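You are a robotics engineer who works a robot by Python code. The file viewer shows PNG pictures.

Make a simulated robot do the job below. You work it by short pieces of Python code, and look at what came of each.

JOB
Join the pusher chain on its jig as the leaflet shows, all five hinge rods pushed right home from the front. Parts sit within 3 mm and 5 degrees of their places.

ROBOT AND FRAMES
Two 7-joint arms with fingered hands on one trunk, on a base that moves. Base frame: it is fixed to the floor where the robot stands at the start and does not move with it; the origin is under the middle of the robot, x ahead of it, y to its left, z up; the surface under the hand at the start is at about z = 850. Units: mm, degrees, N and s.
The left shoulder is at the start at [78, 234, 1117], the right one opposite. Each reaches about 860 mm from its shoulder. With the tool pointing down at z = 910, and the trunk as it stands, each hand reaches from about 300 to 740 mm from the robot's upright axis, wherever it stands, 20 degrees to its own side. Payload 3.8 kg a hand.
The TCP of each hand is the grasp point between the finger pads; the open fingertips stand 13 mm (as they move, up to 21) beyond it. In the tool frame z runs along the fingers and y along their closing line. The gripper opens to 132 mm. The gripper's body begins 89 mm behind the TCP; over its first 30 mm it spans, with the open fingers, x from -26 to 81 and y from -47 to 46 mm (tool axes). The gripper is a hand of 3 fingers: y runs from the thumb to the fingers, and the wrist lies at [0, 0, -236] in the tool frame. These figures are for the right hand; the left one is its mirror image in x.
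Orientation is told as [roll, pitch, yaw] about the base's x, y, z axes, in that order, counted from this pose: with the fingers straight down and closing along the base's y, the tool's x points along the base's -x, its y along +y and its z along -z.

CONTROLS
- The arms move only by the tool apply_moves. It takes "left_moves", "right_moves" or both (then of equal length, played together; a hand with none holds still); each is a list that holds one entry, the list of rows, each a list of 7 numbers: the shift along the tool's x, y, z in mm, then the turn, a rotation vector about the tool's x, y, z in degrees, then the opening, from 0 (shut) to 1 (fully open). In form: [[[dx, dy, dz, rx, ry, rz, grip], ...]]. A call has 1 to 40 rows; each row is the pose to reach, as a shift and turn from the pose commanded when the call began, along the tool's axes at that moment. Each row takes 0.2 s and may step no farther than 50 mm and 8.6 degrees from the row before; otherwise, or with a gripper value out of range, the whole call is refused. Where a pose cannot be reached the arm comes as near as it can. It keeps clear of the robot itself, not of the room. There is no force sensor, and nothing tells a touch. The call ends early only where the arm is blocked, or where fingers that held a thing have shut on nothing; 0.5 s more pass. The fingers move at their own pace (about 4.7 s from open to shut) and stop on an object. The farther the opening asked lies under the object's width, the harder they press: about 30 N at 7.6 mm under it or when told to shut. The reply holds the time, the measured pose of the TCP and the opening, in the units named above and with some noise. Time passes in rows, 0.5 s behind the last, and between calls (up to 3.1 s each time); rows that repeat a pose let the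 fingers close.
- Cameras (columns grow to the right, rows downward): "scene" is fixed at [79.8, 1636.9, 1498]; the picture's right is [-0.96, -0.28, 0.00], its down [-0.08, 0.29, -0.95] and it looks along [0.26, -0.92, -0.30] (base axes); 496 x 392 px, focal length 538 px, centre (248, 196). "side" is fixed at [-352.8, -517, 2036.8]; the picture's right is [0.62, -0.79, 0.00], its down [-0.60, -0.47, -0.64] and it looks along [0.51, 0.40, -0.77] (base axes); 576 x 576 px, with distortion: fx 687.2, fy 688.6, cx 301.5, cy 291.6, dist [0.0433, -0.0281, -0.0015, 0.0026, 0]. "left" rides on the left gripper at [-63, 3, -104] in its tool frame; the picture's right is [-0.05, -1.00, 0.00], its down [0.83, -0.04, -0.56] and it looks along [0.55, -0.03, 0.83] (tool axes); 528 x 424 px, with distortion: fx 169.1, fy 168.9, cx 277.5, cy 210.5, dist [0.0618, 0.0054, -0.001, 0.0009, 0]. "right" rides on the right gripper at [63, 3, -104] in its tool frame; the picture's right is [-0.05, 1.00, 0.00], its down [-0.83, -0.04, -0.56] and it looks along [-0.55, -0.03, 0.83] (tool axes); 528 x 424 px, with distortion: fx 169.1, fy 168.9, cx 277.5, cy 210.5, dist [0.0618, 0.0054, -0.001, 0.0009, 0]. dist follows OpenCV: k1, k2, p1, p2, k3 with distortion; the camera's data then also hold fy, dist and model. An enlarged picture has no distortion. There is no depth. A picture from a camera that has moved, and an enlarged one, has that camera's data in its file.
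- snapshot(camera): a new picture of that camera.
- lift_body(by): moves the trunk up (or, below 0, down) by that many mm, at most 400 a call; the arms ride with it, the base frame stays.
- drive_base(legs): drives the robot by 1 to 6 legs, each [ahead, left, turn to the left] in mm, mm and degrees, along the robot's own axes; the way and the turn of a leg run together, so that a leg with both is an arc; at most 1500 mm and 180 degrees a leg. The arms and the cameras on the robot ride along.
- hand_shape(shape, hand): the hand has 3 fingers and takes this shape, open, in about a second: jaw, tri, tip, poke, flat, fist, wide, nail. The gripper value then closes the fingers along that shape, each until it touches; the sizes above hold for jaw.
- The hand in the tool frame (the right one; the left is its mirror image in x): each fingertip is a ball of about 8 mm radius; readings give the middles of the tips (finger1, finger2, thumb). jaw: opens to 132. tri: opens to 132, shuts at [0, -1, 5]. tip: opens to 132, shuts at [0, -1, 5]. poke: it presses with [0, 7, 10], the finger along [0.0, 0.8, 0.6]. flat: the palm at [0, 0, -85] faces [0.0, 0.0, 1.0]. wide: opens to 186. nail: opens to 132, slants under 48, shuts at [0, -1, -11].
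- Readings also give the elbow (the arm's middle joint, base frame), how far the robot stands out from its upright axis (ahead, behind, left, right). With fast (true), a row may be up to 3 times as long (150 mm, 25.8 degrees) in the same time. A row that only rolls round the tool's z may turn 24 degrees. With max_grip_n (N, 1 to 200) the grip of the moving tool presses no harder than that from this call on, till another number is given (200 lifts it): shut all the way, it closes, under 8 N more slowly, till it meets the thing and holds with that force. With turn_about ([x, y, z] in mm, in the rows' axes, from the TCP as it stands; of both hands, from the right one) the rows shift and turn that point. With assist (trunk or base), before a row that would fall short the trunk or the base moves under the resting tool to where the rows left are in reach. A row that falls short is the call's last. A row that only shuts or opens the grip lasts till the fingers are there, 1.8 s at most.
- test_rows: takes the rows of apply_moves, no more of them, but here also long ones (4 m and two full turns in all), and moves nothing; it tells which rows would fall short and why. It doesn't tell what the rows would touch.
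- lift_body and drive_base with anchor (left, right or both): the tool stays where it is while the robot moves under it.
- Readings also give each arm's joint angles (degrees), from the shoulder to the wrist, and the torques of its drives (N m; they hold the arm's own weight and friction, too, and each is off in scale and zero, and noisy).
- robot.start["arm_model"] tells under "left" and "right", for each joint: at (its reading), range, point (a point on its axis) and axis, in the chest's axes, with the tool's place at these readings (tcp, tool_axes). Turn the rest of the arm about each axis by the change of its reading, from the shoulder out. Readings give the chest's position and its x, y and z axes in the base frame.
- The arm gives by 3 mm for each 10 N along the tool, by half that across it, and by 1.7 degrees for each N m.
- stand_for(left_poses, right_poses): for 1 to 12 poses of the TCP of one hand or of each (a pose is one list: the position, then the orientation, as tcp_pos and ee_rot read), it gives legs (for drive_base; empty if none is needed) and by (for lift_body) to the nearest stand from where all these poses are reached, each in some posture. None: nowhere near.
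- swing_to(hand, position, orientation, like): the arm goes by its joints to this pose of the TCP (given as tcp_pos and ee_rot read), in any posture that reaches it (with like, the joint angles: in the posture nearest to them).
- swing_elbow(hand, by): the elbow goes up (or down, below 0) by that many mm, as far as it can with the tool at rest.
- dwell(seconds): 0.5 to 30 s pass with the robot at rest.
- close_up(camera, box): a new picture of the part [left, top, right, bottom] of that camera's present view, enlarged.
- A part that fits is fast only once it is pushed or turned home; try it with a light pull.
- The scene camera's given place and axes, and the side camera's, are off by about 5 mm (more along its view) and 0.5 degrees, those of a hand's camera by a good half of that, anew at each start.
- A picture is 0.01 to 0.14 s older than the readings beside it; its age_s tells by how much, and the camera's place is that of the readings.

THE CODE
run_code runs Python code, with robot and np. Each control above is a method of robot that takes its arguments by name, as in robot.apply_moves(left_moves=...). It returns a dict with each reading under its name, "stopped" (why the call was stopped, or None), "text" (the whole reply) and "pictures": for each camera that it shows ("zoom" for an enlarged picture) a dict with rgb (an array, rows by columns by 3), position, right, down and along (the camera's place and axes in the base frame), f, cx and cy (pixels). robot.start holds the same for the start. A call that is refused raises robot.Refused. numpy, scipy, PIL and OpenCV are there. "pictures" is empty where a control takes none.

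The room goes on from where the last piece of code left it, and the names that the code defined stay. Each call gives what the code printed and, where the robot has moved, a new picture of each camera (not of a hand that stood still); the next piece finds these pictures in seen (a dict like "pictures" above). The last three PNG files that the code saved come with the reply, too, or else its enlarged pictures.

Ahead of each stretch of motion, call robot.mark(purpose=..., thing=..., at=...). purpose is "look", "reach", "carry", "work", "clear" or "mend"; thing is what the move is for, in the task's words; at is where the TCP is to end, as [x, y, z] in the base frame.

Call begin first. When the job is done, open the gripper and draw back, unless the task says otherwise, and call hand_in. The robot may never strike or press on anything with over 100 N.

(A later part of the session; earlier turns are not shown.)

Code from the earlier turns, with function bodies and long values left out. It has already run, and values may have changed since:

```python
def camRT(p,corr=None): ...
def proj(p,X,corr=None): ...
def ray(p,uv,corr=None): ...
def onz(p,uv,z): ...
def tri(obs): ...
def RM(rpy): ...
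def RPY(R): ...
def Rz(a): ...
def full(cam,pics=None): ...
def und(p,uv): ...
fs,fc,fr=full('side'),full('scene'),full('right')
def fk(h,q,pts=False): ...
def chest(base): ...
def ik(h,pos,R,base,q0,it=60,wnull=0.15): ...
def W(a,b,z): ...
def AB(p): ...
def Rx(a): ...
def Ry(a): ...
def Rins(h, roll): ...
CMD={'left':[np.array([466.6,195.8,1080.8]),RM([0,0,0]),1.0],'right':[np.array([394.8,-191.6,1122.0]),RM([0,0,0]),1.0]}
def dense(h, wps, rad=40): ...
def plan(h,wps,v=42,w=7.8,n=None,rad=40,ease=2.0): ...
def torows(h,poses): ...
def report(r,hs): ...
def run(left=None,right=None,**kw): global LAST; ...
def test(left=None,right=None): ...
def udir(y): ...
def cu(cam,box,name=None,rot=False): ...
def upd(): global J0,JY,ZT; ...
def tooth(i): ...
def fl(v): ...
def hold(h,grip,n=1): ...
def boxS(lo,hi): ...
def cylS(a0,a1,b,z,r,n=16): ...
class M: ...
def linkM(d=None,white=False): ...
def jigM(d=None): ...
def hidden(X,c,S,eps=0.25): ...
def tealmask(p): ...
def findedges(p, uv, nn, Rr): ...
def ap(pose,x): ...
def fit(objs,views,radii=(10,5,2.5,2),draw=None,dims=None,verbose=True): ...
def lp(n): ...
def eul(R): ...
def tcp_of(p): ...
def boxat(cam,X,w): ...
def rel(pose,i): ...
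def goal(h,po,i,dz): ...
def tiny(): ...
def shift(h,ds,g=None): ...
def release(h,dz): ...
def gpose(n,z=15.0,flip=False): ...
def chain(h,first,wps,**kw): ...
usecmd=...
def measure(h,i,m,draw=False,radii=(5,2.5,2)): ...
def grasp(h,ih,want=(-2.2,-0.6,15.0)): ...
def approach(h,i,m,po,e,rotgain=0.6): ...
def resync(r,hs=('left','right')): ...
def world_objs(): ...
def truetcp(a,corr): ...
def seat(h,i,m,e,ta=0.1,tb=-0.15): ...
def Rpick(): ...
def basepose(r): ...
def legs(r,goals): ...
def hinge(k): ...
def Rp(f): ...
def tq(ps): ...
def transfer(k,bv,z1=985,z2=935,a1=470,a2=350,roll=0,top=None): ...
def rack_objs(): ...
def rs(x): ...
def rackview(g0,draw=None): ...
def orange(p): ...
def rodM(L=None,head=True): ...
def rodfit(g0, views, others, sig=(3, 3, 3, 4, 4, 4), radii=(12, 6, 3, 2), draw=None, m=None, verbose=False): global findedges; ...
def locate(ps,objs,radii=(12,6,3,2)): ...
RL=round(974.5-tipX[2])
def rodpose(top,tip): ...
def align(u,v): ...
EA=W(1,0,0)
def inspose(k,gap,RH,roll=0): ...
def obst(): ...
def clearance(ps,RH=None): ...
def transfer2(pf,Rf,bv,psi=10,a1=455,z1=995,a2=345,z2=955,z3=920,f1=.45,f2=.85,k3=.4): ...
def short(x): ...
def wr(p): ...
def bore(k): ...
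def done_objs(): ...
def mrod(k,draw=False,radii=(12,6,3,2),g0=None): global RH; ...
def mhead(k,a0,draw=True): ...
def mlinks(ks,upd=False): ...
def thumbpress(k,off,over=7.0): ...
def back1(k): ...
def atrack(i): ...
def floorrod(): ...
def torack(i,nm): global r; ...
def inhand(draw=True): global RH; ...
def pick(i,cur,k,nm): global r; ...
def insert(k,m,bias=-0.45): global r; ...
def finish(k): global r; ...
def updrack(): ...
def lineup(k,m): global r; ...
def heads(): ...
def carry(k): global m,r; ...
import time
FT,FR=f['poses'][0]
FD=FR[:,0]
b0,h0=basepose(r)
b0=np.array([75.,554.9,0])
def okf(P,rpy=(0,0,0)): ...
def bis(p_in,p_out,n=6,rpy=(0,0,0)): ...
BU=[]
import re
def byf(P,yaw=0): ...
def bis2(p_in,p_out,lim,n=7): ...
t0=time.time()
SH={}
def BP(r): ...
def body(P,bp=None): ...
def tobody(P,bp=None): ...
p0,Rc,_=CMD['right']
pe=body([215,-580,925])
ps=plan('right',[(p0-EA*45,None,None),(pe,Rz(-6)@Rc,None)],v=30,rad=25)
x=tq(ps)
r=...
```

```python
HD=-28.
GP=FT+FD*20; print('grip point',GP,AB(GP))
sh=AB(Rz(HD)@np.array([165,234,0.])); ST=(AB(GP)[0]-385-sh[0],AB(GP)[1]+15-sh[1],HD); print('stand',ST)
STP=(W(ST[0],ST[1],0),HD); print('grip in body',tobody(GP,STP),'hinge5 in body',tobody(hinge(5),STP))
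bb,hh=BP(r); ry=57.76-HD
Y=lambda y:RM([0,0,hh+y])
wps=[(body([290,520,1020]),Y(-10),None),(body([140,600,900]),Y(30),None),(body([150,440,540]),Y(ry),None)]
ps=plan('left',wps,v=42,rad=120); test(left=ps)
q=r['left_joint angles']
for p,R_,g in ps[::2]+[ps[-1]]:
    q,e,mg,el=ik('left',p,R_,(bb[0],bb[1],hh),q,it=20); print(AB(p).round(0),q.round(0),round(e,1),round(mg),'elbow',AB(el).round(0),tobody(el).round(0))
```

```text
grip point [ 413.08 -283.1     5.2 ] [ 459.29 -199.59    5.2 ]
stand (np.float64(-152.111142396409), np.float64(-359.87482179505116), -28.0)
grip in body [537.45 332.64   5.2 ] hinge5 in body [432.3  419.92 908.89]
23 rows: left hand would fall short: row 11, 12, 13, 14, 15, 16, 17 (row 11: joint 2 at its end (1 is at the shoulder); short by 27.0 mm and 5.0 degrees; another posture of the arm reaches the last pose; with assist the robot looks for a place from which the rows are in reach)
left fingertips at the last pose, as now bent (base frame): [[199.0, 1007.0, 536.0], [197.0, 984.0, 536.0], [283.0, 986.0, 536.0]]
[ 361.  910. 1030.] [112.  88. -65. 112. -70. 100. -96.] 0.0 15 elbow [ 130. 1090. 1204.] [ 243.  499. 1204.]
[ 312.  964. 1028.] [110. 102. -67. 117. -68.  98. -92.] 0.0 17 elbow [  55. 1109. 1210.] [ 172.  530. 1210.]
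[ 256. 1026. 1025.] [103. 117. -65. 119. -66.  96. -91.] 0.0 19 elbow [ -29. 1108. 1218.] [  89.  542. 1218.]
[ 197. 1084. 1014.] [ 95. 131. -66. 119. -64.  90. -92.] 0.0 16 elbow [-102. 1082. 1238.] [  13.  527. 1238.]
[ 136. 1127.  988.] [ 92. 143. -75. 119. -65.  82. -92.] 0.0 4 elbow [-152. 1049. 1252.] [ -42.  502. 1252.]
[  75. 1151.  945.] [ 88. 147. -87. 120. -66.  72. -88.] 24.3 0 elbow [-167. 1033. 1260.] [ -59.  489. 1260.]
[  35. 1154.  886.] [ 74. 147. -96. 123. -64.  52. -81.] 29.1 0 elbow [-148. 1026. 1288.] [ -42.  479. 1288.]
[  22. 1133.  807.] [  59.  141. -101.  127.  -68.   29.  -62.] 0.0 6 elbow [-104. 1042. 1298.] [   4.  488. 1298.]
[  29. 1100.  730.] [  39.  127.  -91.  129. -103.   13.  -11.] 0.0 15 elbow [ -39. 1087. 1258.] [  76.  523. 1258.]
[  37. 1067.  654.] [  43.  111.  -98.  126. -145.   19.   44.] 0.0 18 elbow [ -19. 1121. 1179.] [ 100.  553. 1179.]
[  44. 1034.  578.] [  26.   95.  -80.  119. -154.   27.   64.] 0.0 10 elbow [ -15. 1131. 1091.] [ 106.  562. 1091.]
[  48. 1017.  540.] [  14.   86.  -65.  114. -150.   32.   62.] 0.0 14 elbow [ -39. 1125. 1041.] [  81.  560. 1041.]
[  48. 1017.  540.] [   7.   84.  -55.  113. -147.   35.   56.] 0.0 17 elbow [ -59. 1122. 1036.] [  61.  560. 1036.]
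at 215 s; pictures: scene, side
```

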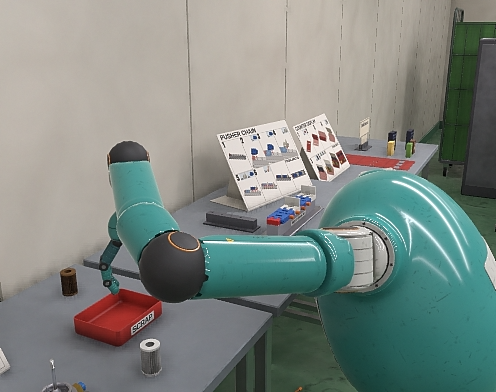

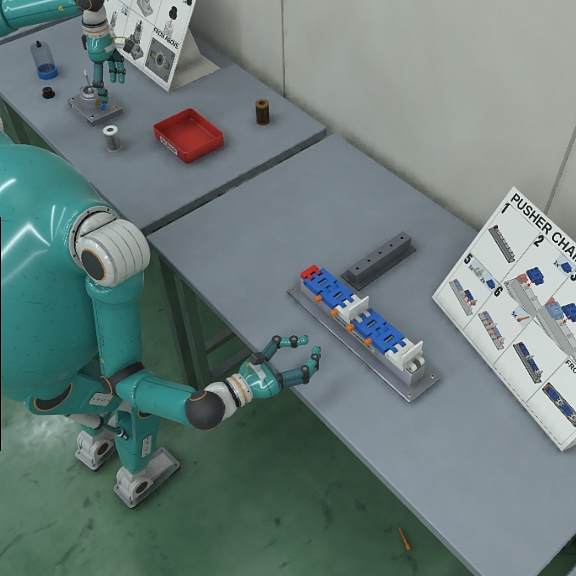

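```python
def tl(ps):
    t=robot.test_rows(left_moves=[torows('left',ps)])['text'].split('\n')[0]
    return 'ok' if 'every row' in t else re.sub(r' \(1 is at the shoulder\)|; another.*|; with assist.*','',t[28:])
for w1,w2,w3 in (([340,520,1020],[230,660,900],[150,450,540]),([340,560,1020],[200,700,900],[150,450,540]),([360,500,1020],[250,620,900],[170,440,540])):
    ps=plan('left',[(body(w1),Y(-10),None),(body(w2),Y(30),None),(body(w3),Y(ry),None)],v=44,rad=120); print(len(ps),tl(ps))
    q=r['left_joint angles']
    for i,(p,R_,g) in enumerate(ps):
        q,e,mg,el=ik('left',p,R_,(bb[0],bb[1],hh),q,it=20)
        if i%2==0 and i>3: print(AB(p).round(0),q.round(0),round(e,1),round(mg),'elbow',AB(el).round(0),tobody(el).round(0))
```

```text
23 ok
[ 278. 1040. 1024.] [106. 113. -68. 114. -68.  97. -91.] 0.0 18 elbow [  -9. 1111. 1214.] [ 109.  542. 1214.]
[ 233. 1103. 1011.] [ 93. 124. -65. 111. -67.  91. -91.] 0.0 23 elbow [ -65. 1096. 1231.] [  51.  536. 1231.]
[ 184. 1160.  982.] [ 84. 133. -71. 108. -64.  81. -91.] 0.0 14 elbow [-100. 1074. 1253.] [  13.  520. 1253.]
[ 136. 1204.  937.] [ 79. 137. -81. 105. -62.  70. -88.] 0.0 10 elbow [-112. 1063. 1263.] [  -1.  511. 1263.]
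[  99. 1215.  876.] [ 71. 136. -90. 106. -59.  55. -80.] 0.0 11 elbow [-103. 1062. 1271.] [   8.  509. 1271.]
[  79. 1185.  798.] [ 57. 132. -92. 113. -60.  35. -64.] 0.0 15 elbow [ -70. 1075. 1269.] [  43.  515. 1269.]
[  70. 1140.  724.] [ 37. 123. -83. 119. -78.  19. -31.] 0.0 24 elbow [ -29. 1098. 1240.] [  87.  532. 1240.]
[  60. 1094.  650.] [  26.  110.  -76.  120. -123.   18.   25.] 0.0 24 elbow [ -16. 1122. 1175.] [ 103.  553. 1175.]
[  51. 1049.  577.] [  10.   94.  -60.  116. -142.   28.   50.] 0.0 22 elbow [ -39. 1130. 1087.] [  82.  565. 1087.]
[  46. 1027.  540.] [  -2.   82.  -44.  112. -142.   36.   46.] 0.0 22 elbow [ -83. 1117. 1031.] [  37.  559. 1031.]
24 ok
[ 282. 1051. 1025.] [105. 113. -68. 112. -69.  97. -96.] 0.0 18 elbow [  -7. 1111. 1213.] [ 111.  542. 1213.]
[ 236. 1123. 1016.] [ 93. 124. -65. 107. -67.  92. -98.] 0.0 23 elbow [ -61. 1097. 1230.] [  55.  536. 1230.]
[ 182. 1185.  991.] [ 83. 132. -70. 102. -64.  83. -99.] 0.0 15 elbow [ -96. 1077. 1252.] [  18.  521. 1252.]
[ 124. 1232.  950.] [ 79. 137. -82.  98. -60.  72. -98.] 0.0 10 elbow [-111. 1064. 1263.] [   0.  511. 1263.]
[  79. 1250.  896.] [ 72. 137. -91.  98. -55.  59. -93.] 0.0 10 elbow [-107. 1061. 1271.] [   4.  508. 1271.]
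[  55. 1225.  821.] [ 60. 134. -96. 105. -51.  40. -81.] 0.0 13 elbow [ -81. 1069. 1273.] [  31.  511. 1273.]
[  52. 1176.  750.] [ 42. 127. -89. 114. -56.  22. -60.] 0.0 20 elbow [ -41. 1087. 1257.] [  73.  523. 1257.]
[  50. 1126.  680.] [ 18. 117. -70. 118. -99.  12.  -3.] 0.0 26 elbow [ -13. 1111. 1208.] [ 105.  543. 1208.]
[  48. 1076.  610.] [  11.  102.  -62.  117. -136.   22.   41.] 0.0 27 elbow [ -28. 1129. 1131.] [  93.  562. 1131.]
[  46. 1033.  549.] [  -1.   84.  -45.  113. -141.   34.   46.] 0.0 23 elbow [ -76. 1121. 1043.] [  44.  562. 1043.]
23 ok
[ 293. 1028. 1024.] [109. 110. -70. 113. -69.  97. -89.] 0.0 18 elbow [  10. 1112. 1212.] [ 128.  540. 1212.]
[ 256. 1083. 1012.] [ 97. 120. -66. 112. -68.  93. -86.] 0.0 22 elbow [ -42. 1105. 1222.] [  76.  541. 1222.]
[ 211. 1134.  984.] [ 86. 129. -68. 110. -66.  83. -84.] 0.0 18 elbow [ -83. 1085. 1244.] [  31.  528. 1244.]
[ 163. 1173.  940.] [ 80. 135. -77. 109. -64.  71. -81.] 0.0 12 elbow [-105. 1069. 1259.] [   8.  515. 1259.]
[ 127. 1184.  882.] [ 73. 136. -85. 112. -64.  57. -71.] 0.0 11 elbow [-102. 1064. 1268.] [   9.  510. 1268.]
[ 105. 1159.  803.] [ 60. 131. -89. 117. -68.  38. -53.] 0.0 16 elbow [ -71. 1076. 1267.] [  42.  517. 1267.]
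[  94. 1120.  728.] [ 43. 122. -83. 122. -87.  24. -20.] 0.0 22 elbow [ -31. 1100. 1235.] [  85.  534. 1235.]
[  83. 1080.  653.] [  33.  109.  -78.  121. -122.   23.   25.] 0.0 23 elbow [ -13. 1123. 1169.] [ 107.  554. 1169.]
[  73. 1040.  577.] [  17.   93.  -64.  116. -140.   31.   50.] 0.0 24 elbow [ -26. 1130. 1081.] [  95.  564. 1081.]
[  67. 1020.  540.] [   6.   82.  -50.  112. -141.   37.   49.] 0.0 23 elbow [ -61. 1120. 1027.] [  58.  559. 1027.]
at 215 s; pictures: scene, side
```

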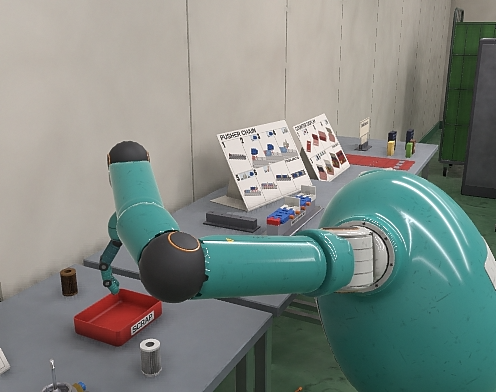

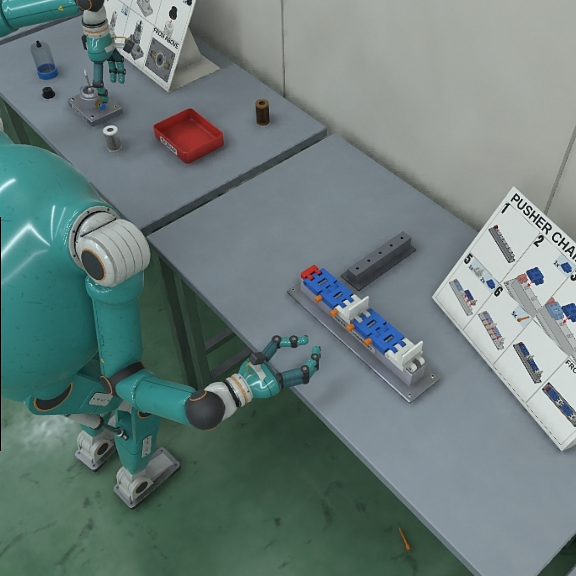

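```python
for n_,px in (('bottle',(47,75)),('knob',(48,95)),('fixture',(97,110)),('filter',(114,148)),('edge1',(0,99)),('edge2',(60,157)),('edge3',(140,228))):
    print(n_,AB(onz(fs,und(fs,px),851)))
s=cu('side',[0,0,170,170],'a'); c=cu('scene',[0,200,280,392],'b'); l=cu('left',[0,0,528,424],'c')
```

```text
bottle [ 367.06 1348.92  851.  ]
knob [ 320.26 1252.49  851.  ]
fixture [ 392.4  1093.91  851.  ]
filter [339.96 911.66 851.  ]
edge1 [ 204.35 1325.03  851.  ]
edge2 [210.21 972.67 851.  ]
edge3 [228.24 601.65 851.  ]
at 215 s; pictures: a.png, b.png, c.png
```

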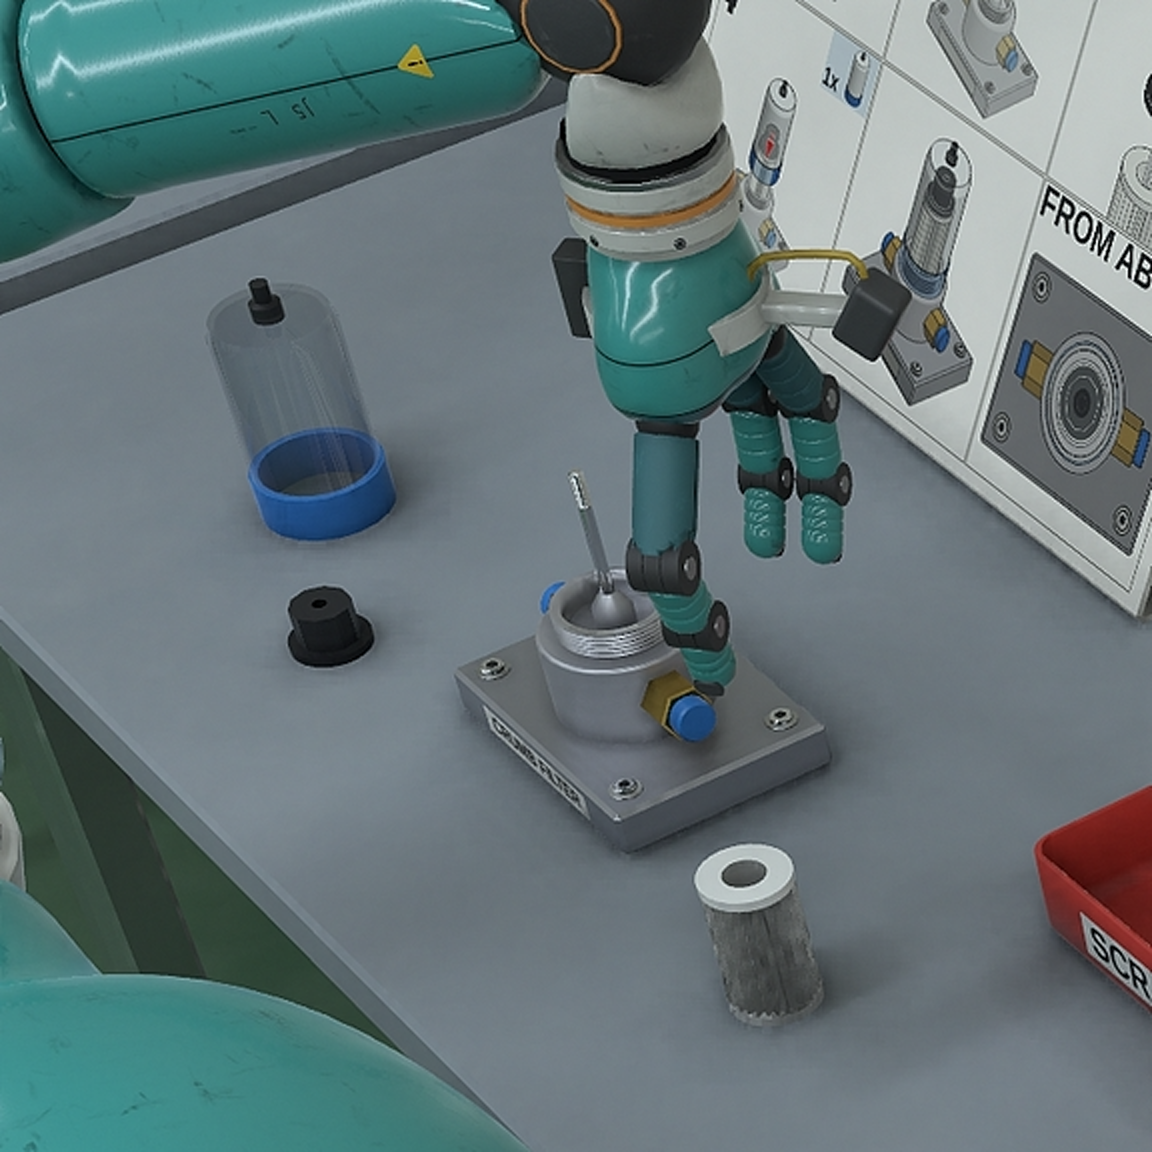

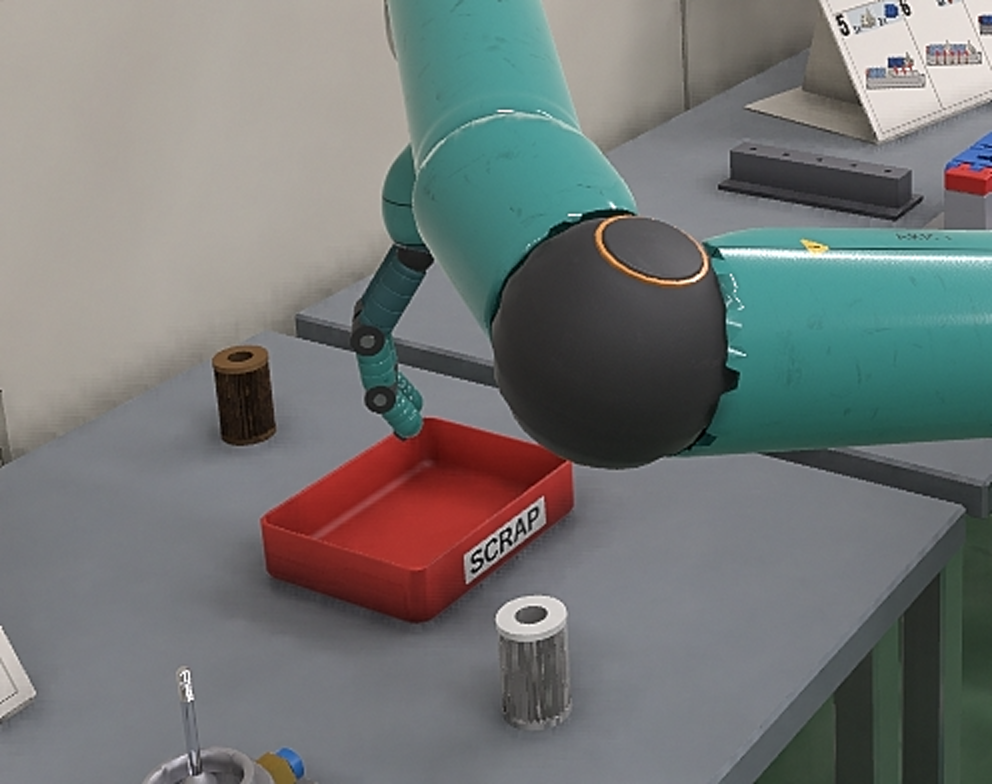

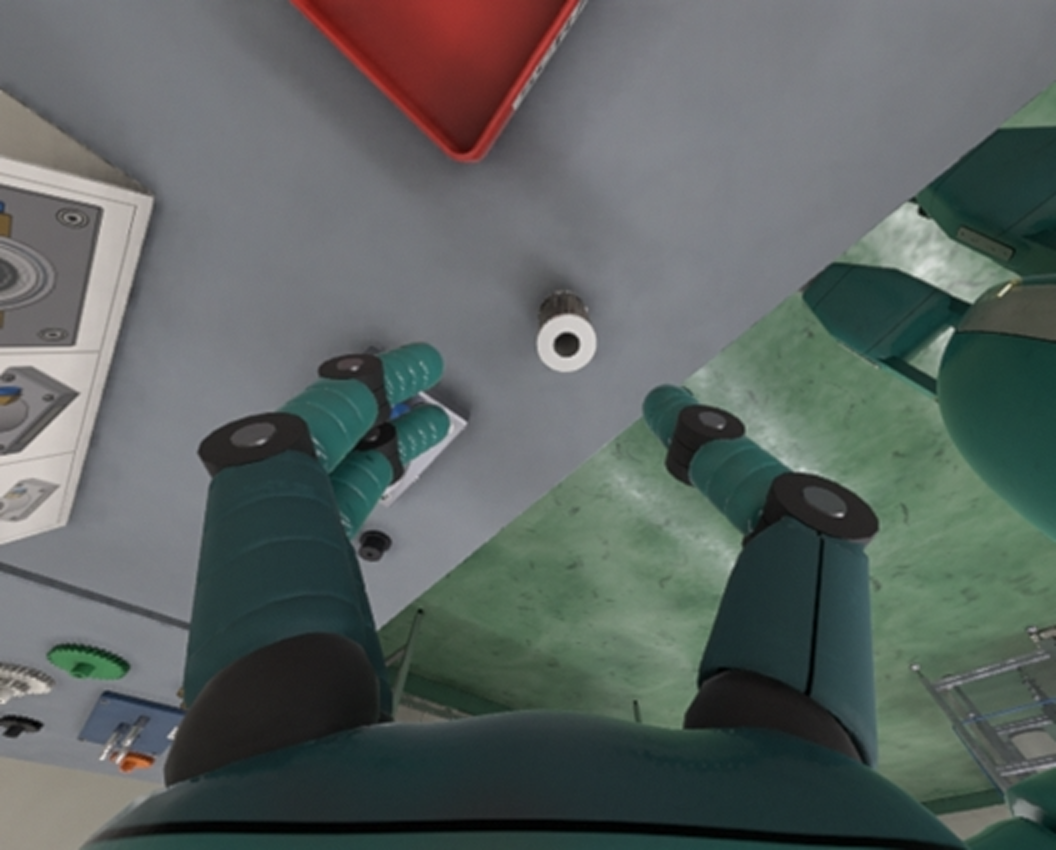

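```python
pe=body([150,450,540])
robot.mark(purpose='mend',thing='fallen hinge rod',at=fl(pe))
r=robot.hand_shape(shape='nail',hand='left'); print(r['left_shape'],r['left_opening'],r['left_fingertips']); CMD['left'][2]=1.0
ps=plan('left',[(body([340,520,1025]),Y(-10),22/132),(body([225,660,905]),Y(30),None),(pe,Y(ry),None)],v=44,rad=120); x=tl(ps); print(len(ps),x)
if x=='ok': r=run(left=ps); print(r['stands out'],AB(np.array(r['left_elbow'])),tobody(r['left_elbow']))
```

```text
nail 131.1 [[-11.6, 74.3, 5.4], [12.9, 72.7, 5.3], [-0.2, -74.5, 4.8]]
23 ok
t 220.7 stopped: None chest [103.2, 555.4, 1108.1]
left cmd [240.04 999.58 540.  ] [ 0.    0.   83.86] read [241.5, 1000.2, 539.0] [0.3, 0.1, 83.9] open 21.2
  tips [[-12.1, 17.9, -10.5], [11.4, 17.2, -10.6], [0.6, -19.4, -12.3]] q [37.5, 88.2, -93.7, 112.4, -158.5, 26.8, 77.1] tq [2.92, 12.95, -0.48, 3.11, 0.07, -0.15, 0.19] elb [219.4, 1107.7, 1057.0]
[280.0, 280.0, 626.0, 628.0] [   5.27 1129.21 1057.  ] [ 125.79  557.28 1057.  ]
at 221 s; pictures: scene, left, side
```

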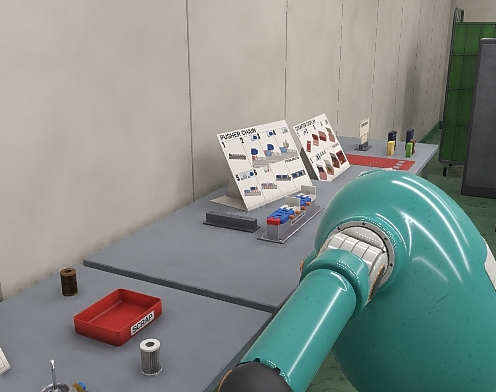

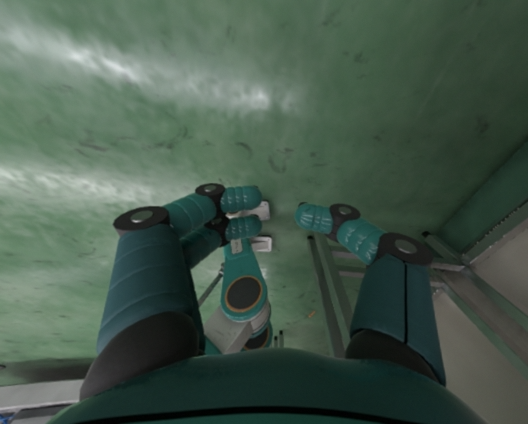

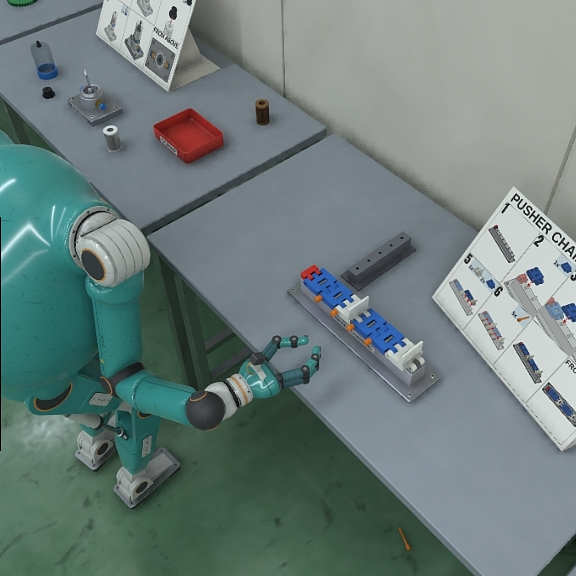

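```python
HD=-20.
sh=AB(Rz(HD)@np.array([165,234,0.])); ST=(AB(GP)[0]-385-sh[0],AB(GP)[1]+40-sh[1],HD); STP=(W(ST[0],ST[1],0),HD); print(ST,tobody(GP,STP),tobody(hinge(5),STP))
bb,hh=BP(r); d=Rz(-(hh+HD)/2)@(STP[0]-bb); L=[[float(d[0]),float(d[1]),float(HD-hh)]]; print(L)
robot.mark(purpose='mend',thing='fallen hinge rod',at=fl(body([150,450,540],STP)))
r=robot.drive_base(legs=L); resync(r); report(r,['left','right']); print(r['robot x, y, heading'],AB(BP(r)[0]),'elbow',AB(np.array(r['left_elbow'])),'tcp',AB(CMD['left'][0]))
```

```text
(np.float64(-125.51344194999379), np.float64(-364.67799686009107), -20.0) [551.49 255.15   5.2 ] [459.52 356.22 908.89]
[[-93.85007004768975, -923.7903848501502, -18.1]]
t 229.2 stopped: None chest [-164.1, -332.8, 1107.9]
left cmd [108.8  43.9 539. ] [ 0.3  0.  65.2] read [108.8, 43.9, 539.0] [0.3, 0.0, 65.2] open 21.2
  tips [[-12.1, 17.9, -10.5], [11.4, 17.2, -10.6], [0.6, -19.4, -12.3]] q [37.5, 88.2, -93.7, 112.4, -158.5, 26.8, 77.1] tq [3.69, 12.45, -1.21, 2.77, 0.07, -0.27, 0.19] elb [124.7, 150.0, 1057.0]
right cmd [-194.3 -941.2  925.2] [-178.9   89.2  -33.5] read [-194.3, -941.2, 925.2] [-178.9, 89.2, -33.5] open 22.6
  tips [[11.7, 19.4, 4.9], [-11.6, 18.4, 4.9], [0.1, -20.1, 3.9]] q [10.7, -2.2, 98.1, 125.5, 96.5, -74.9, 34.2] tq [-1.98, 3.4, 1.03, 4.2, 0.72, 0.46, 0.04] elb [-303.1, -557.1, 783.5]
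[-193.3, -324.0, -20.6] [-128.32 -354.79    0.  ] elbow [  93.98  170.93 1057.  ] tcp [ 98.5   63.74 539.  ]
at 229 s; pictures: scene, right, left, side
```

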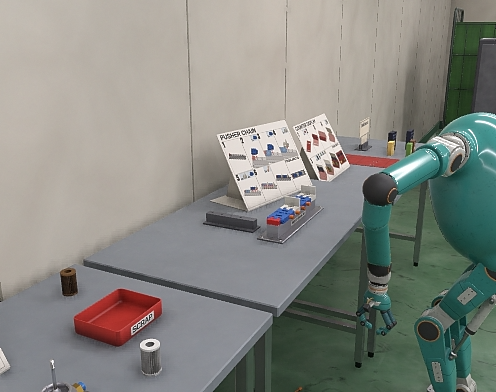

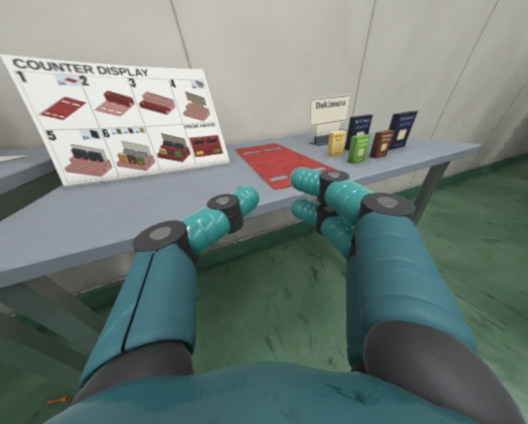

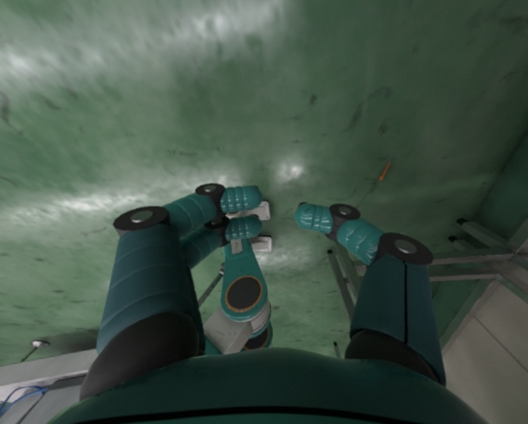

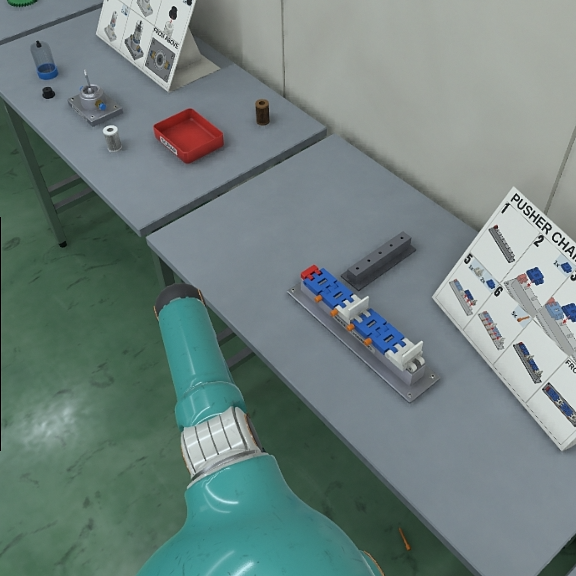

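```python
E=[AB(onz(fs,und(fs,px),851)) for px in ((300,388),(400,488),(480,568))]; print(E)
print('leg',AB(onz(fc,(359,366),0)),AB(onz(fc,(371,357),0)))
if min(e[0] for e in E)>205:
    robot.mark(purpose='mend',thing='fallen hinge rod',at=fl(CMD['left'][0]-[0,0,400]))
    r=robot.lift_body(by=-400); resync(r); print(r['text']); print('elbow',AB(np.array(r['left_elbow'])),'tcp',AB(CMD['left'][0]))
```

```text
[array([227.95,  -0.42, 851.  ]), array([ 227.98, -278.4 ,  851.  ]), array([ 227.99, -462.21,  851.  ])]
leg [ 2718.25 -2661.31     0.  ] [ 2756.32 -2827.62     0.  ]
time: 234.6
left_tcp_pos: [108.7, 44.5, 140.2]
left_ee_rot: [0.2, -0.2, 65.3]
left_opening: 21.2
left_shape: nail
left_fingertips: [[-12.1, 17.9, -10.5], [11.4, 17.2, -10.6], [0.6, -19.4, -12.3]]
left_joint angles: [-11.5, 74.0, -18.3, 114.6, -156.0, 33.0, 48.2]
left_joint torques: [-4.34, 6.96, -0.76, 2.9, -0.04, -0.13, 0.32]
left_elbow: [56.8, 170.5, 638.8]
right_tcp_pos: [-194.0, -940.6, 526.4]
right_ee_rot: [-161.6, 89.3, -16.2]
right_opening: 22.6
right_shape: jaw
right_fingertips: [[11.7, 19.4, 4.9], [-11.6, 18.4, 4.9], [0.1, -20.1, 3.9]]
right_joint angles: [2.4, -6.1, 88.1, 119.2, 128.8, -58.4, 16.6]
right_joint torques: [-9.11, 2.51, 4.44, 3.48, 0.78, 0.23, 0.1]
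right_elbow: [-357.7, -513.7, 466.4]
trunk travel left (down, up): [-6.0, 475.0]
robot x, y, heading: [-193.4, -324.1, -20.6]
stands out: [297.0, 295.0, 624.0, 628.0]
chest position: [-72.0, -367.2, 713.0]
chest axes: [[0.6308, -0.2364, -0.7391], [0.3509, 0.9364, 0.0], [0.692, -0.2594, 0.6736]]
elbow [ 23.42 178.18 638.8 ] tcp [ 98.28  64.31 140.2 ]
at 235 s; pictures: scene, right, left, side
```

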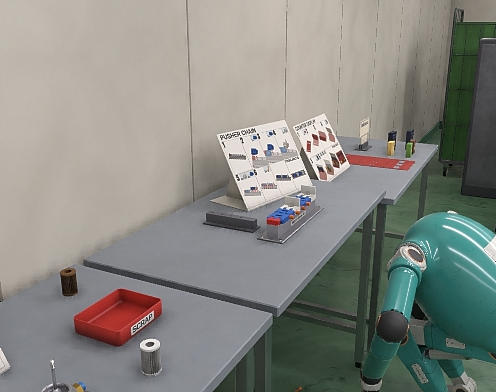

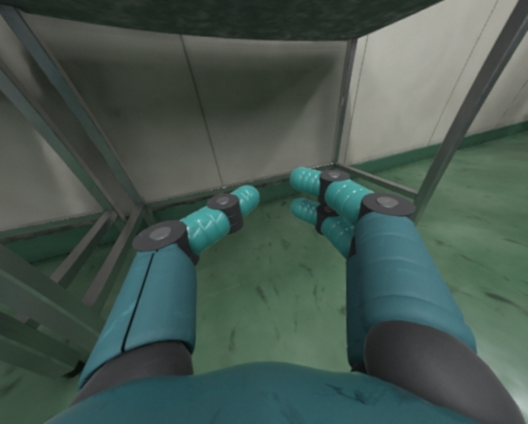

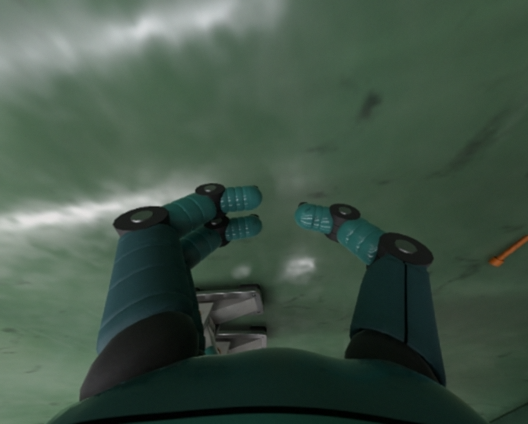

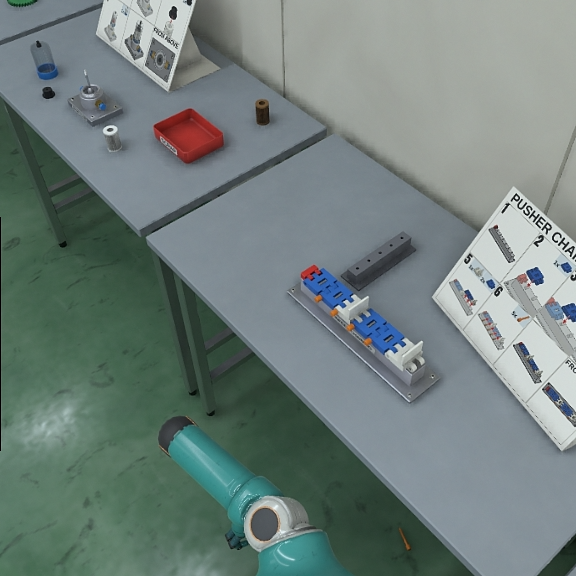

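```python
_chest=chest
def chest(base):
    if base is None: return np.array(r['chest axes']).T,np.array(r['chest position'])
    return _chest(base)
RF_=RM([0,0,57.76]); pe=np.array([GP[0],GP[1],24.])
ps=plan('left',[(pe+[0,0,50]-EA*25,RF_,None),(pe,None,None)],v=42,rad=45); x=tl(ps); print(len(ps),x)
q=r['left_joint angles']; els=[]
for i,(p,R_,g) in enumerate(ps):
    q,e,mg,el=ik('left',p,R_,None,q,it=20); els.append(AB(el))
    if i%2==0 or i==len(ps)-1: print(AB(p).round(0),q.round(0),round(e,1),round(mg),'elbow',AB(el).round(0))
print(tl(ps+[(pe-[0,0,26],RF_,.2)]))
if x=='ok' and np.array(els)[:,2].max()<700:
    robot.mark(purpose='mend',thing='fallen hinge rod',at=fl([GP[0],GP[1],1]))
    r=run(left=ps)
    a=usecmd(cu('left',[170,90,390,266],'a')); s=cu('side',boxat('side',GP,70),'b')
```

```text
14 ok
[106.  58. 139.] [ -13.   66.  -10.  115. -149.   39.   34.] 0.0 15 elbow [-16. 170. 623.]
[161.  15. 128.] [  -1.   58.   -9.  115. -146.   53.   27.] 0.0 18 elbow [-13. 151. 565.]
[223. -34. 116.] [  15.   60.  -18.  112. -145.   60.   32.] 0.0 19 elbow [ 48. 137. 523.]
[286. -83. 103.] [  34.   62.  -32.  106. -142.   62.   37.] 0.0 22 elbow [127. 113. 500.]
[ 348. -132.   91.] [  54.   60.  -48.   96. -136.   61.   40.] 0.0 28 elbow [203.  73. 490.]
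[ 411. -181.   78.] [  72.   55.  -63.   82. -128.   58.   39.] 0.0 36 elbow [268.  16. 489.]
[ 455. -200.   33.] [  82.   45.  -74.   58. -116.   48.   29.] 0.0 48 elbow [300. -53. 478.]
[ 459. -200.   24.] [  84.   43.  -78.   53. -112.   45.   27.] 0.0 51 elbow [304. -65. 478.]
ok
t 237.8 stopped: None chest [-71.8, -367.7, 713.0]
left cmd [ 413.08 -283.1    24.  ] [ 0.    0.   57.76] read [413.3, -284.5, 24.7] [0.0, 0.3, 57.7] open 21.2
  tips [[-12.1, 17.9, -10.5], [11.4, 17.2, -10.6], [0.6, -19.4, -12.3]] q [70.2, 34.9, -39.8, 52.6, -136.6, 59.0, 14.5] tq [12.0, 6.61, 0.73, 4.03, -0.03, -0.28, 0.25] elb [231.1, -121.9, 432.0]
at 238 s; pictures: scene, right, left, side, a.png, b.png
```

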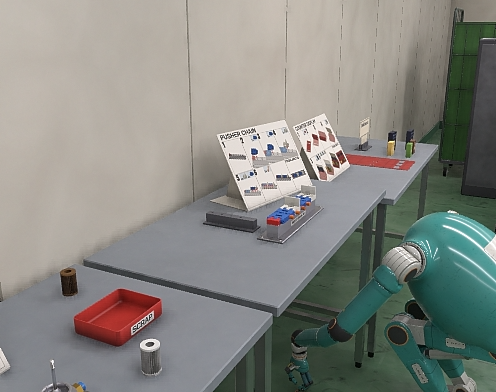

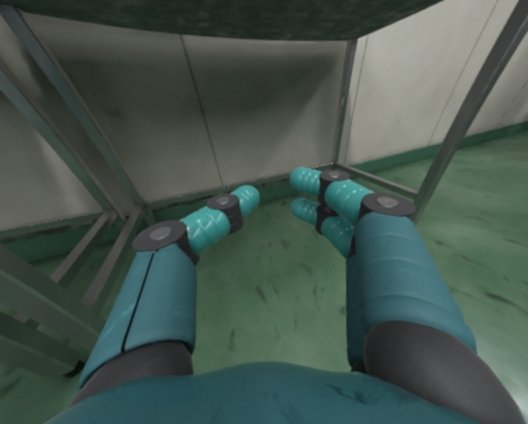

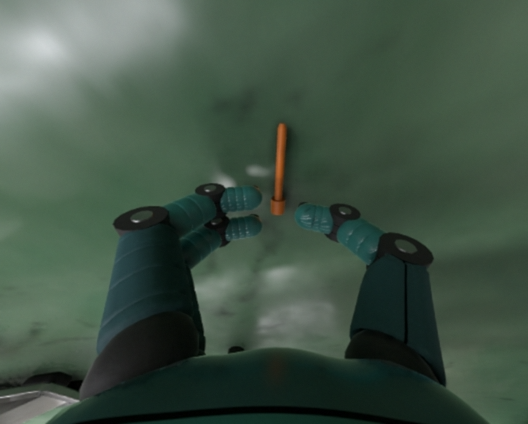

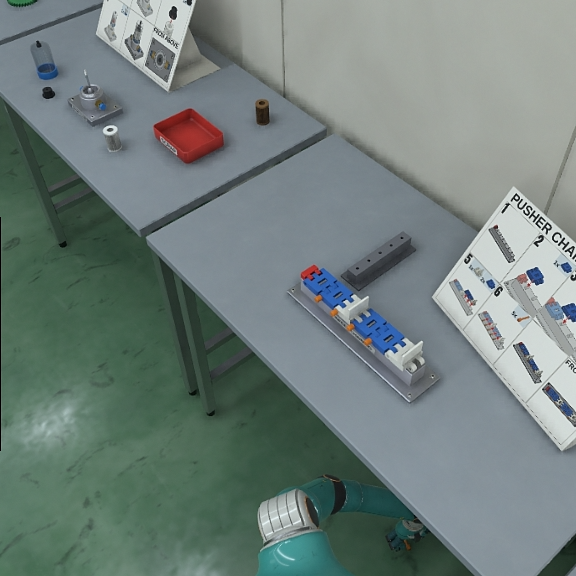

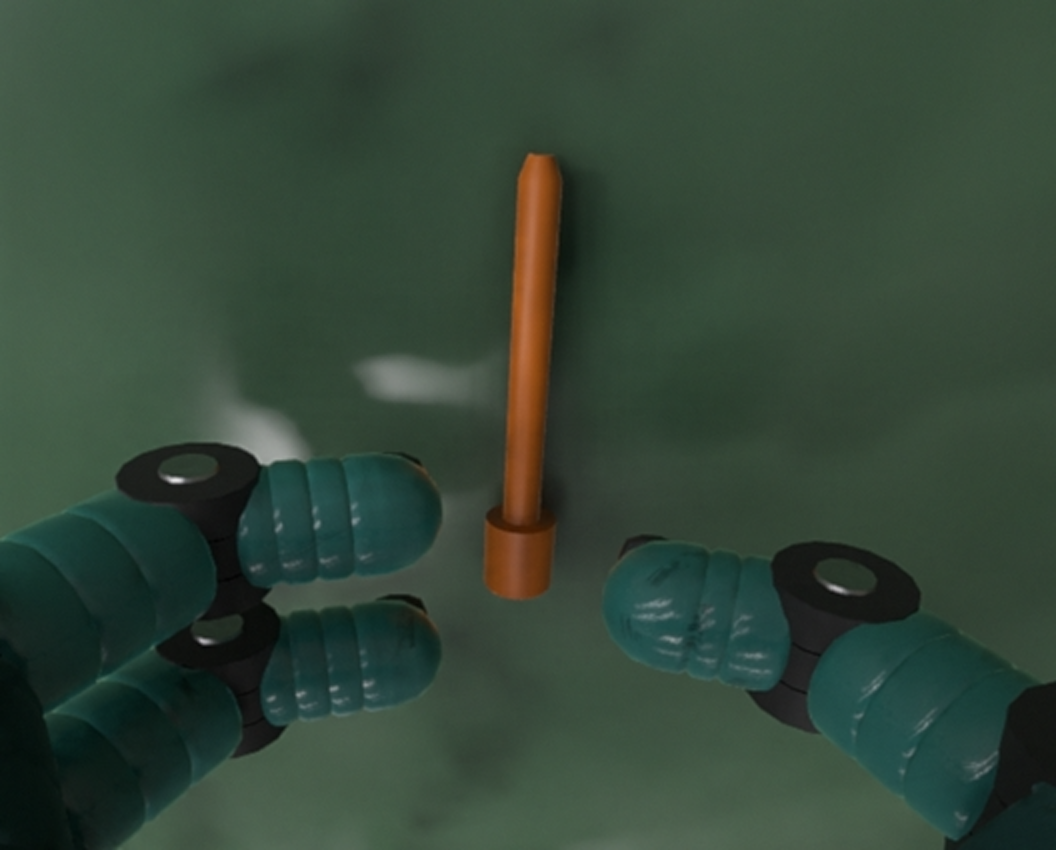

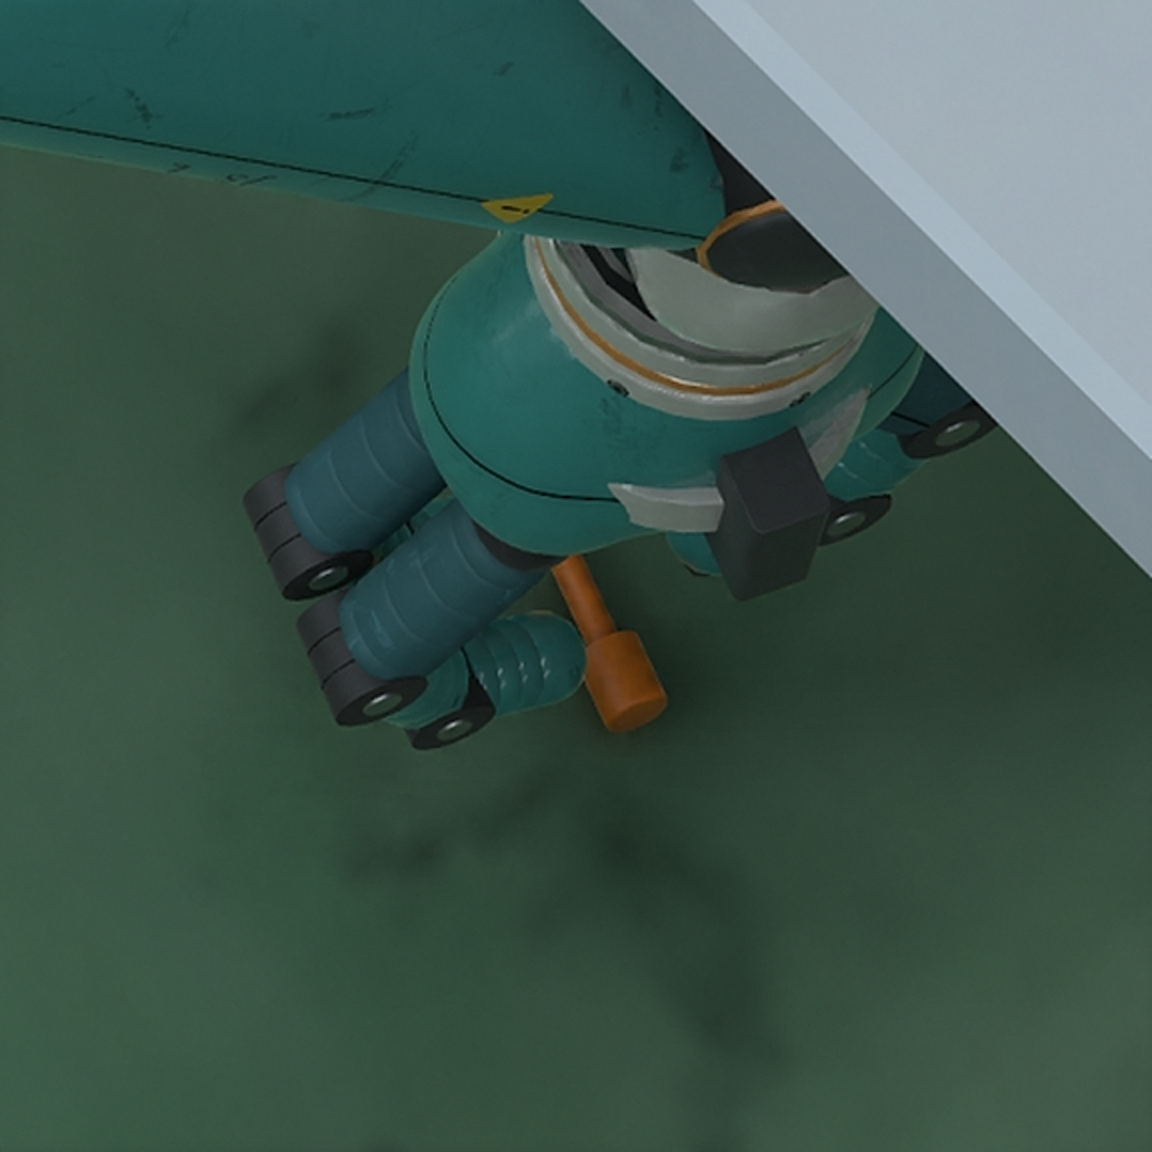

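```python
pc_,Rc_,_=CMD['left']
a=usecmd(cu('left',[205,110,355,230]))
f=rodfit((FT,FR),[a],[],sig=(6,6,6,4,4,4),radii=(20,10,5,2),draw=[(a,'a')],verbose=True); t,R_=f['poses'][0]
print('free: top',t-FT,'in tool',Rc_.T@(t-pc_),'tip',Rc_.T@(t+R_[:,0]*RL-pc_))
f=rodfit((FT,FR),[a],[],sig=(6,6,6,.01,.01,4),radii=(20,10,5,2)); t,R_=f['poses'][0]
print('flat: top',t-FT,'in tool',Rc_.T@(t-pc_),'tip',Rc_.T@(t+R_[:,0]*RL-pc_))
print([proj(a,pc_+Rc_@np.array(v))[0].round(0) for v in r['left_fingertips']])
```

```text
fit: [('le', 0, 124, 137, 0.24)]
free: top [1.71 2.12 0.93] in tool [17.27 -0.31 16.77] tip [-50.63  -0.25  13.12]
flat: top [1.3  1.55 0.69] in tool [17.96 -0.27 17.01] tip [-49.93  -0.35  20.74]
[array([323., 601.]), array([339., 808.]), array([720., 745.])]
at 238 s; pictures: a.png
```

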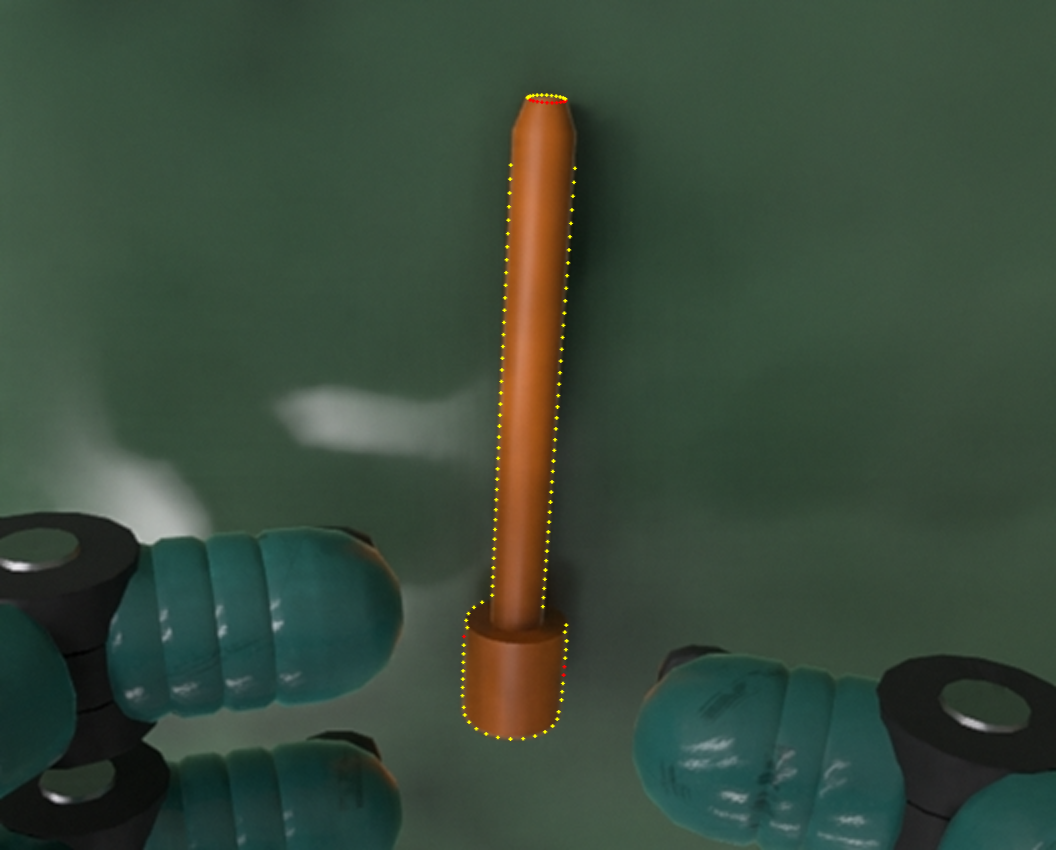

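```python
pg=pc_+Rc_@np.array([-2.,0.,0]); pg[2]=-2.5
ps=[(np.array([*(pc_+(pg-pc_)*f_)[:2],z_]),Rc_,CMD['left'][2]) for f_,z_ in ((.5,18),(.9,9),(1,3),(1,-0.5),(1,-2.5))]
print(tl(ps)); r=run(left=ps)
def lrod(g0,sig=(4,4,4,3,3,4),name='a',radii=(20,10,5,2)):
    pc_,Rc_,_=CMD['left']; a=usecmd(cu('left',[205,120,355,240]))
    f=rodfit(g0,[a],[],sig=sig,radii=radii,draw=[(a,name)],verbose=True); t,R_=f['poses'][0]
    print('top',t,'in tool',Rc_.T@(t-pc_),'tip',Rc_.T@(t+R_[:,0]*RL-pc_)); return t,R_
t,R_=lrod((t,R_),sig=(4,4,4,.01,.01,4))
```

```text
ok
t 239.0 stopped: None chest [-71.8, -367.7, 713.0]
left cmd [ 414.15 -281.41   -2.5 ] [ 0.    0.   57.76] read [414.0, -282.4, -3.0] [-0.1, 0.2, 57.7] open 21.2
  tips [[-12.1, 17.9, -10.5], [11.4, 17.2, -10.6], [0.6, -19.4, -12.3]] q [72.7, 30.6, -40.3, 40.7, -135.3, 53.0, 9.4] tq [11.52, 6.47, 0.56, 3.91, 0.03, -0.19, 0.19] elb [232.3, -147.3, 431.3]
fit: [('le', 0, 94, 134, 0.29)]
top [ 404.81 -298.62    7.75] in tool [ 19.54  -1.28 -10.25] tip [-48.36  -1.43  -6.51]
at 239 s; pictures: scene, left, side, a.png
```

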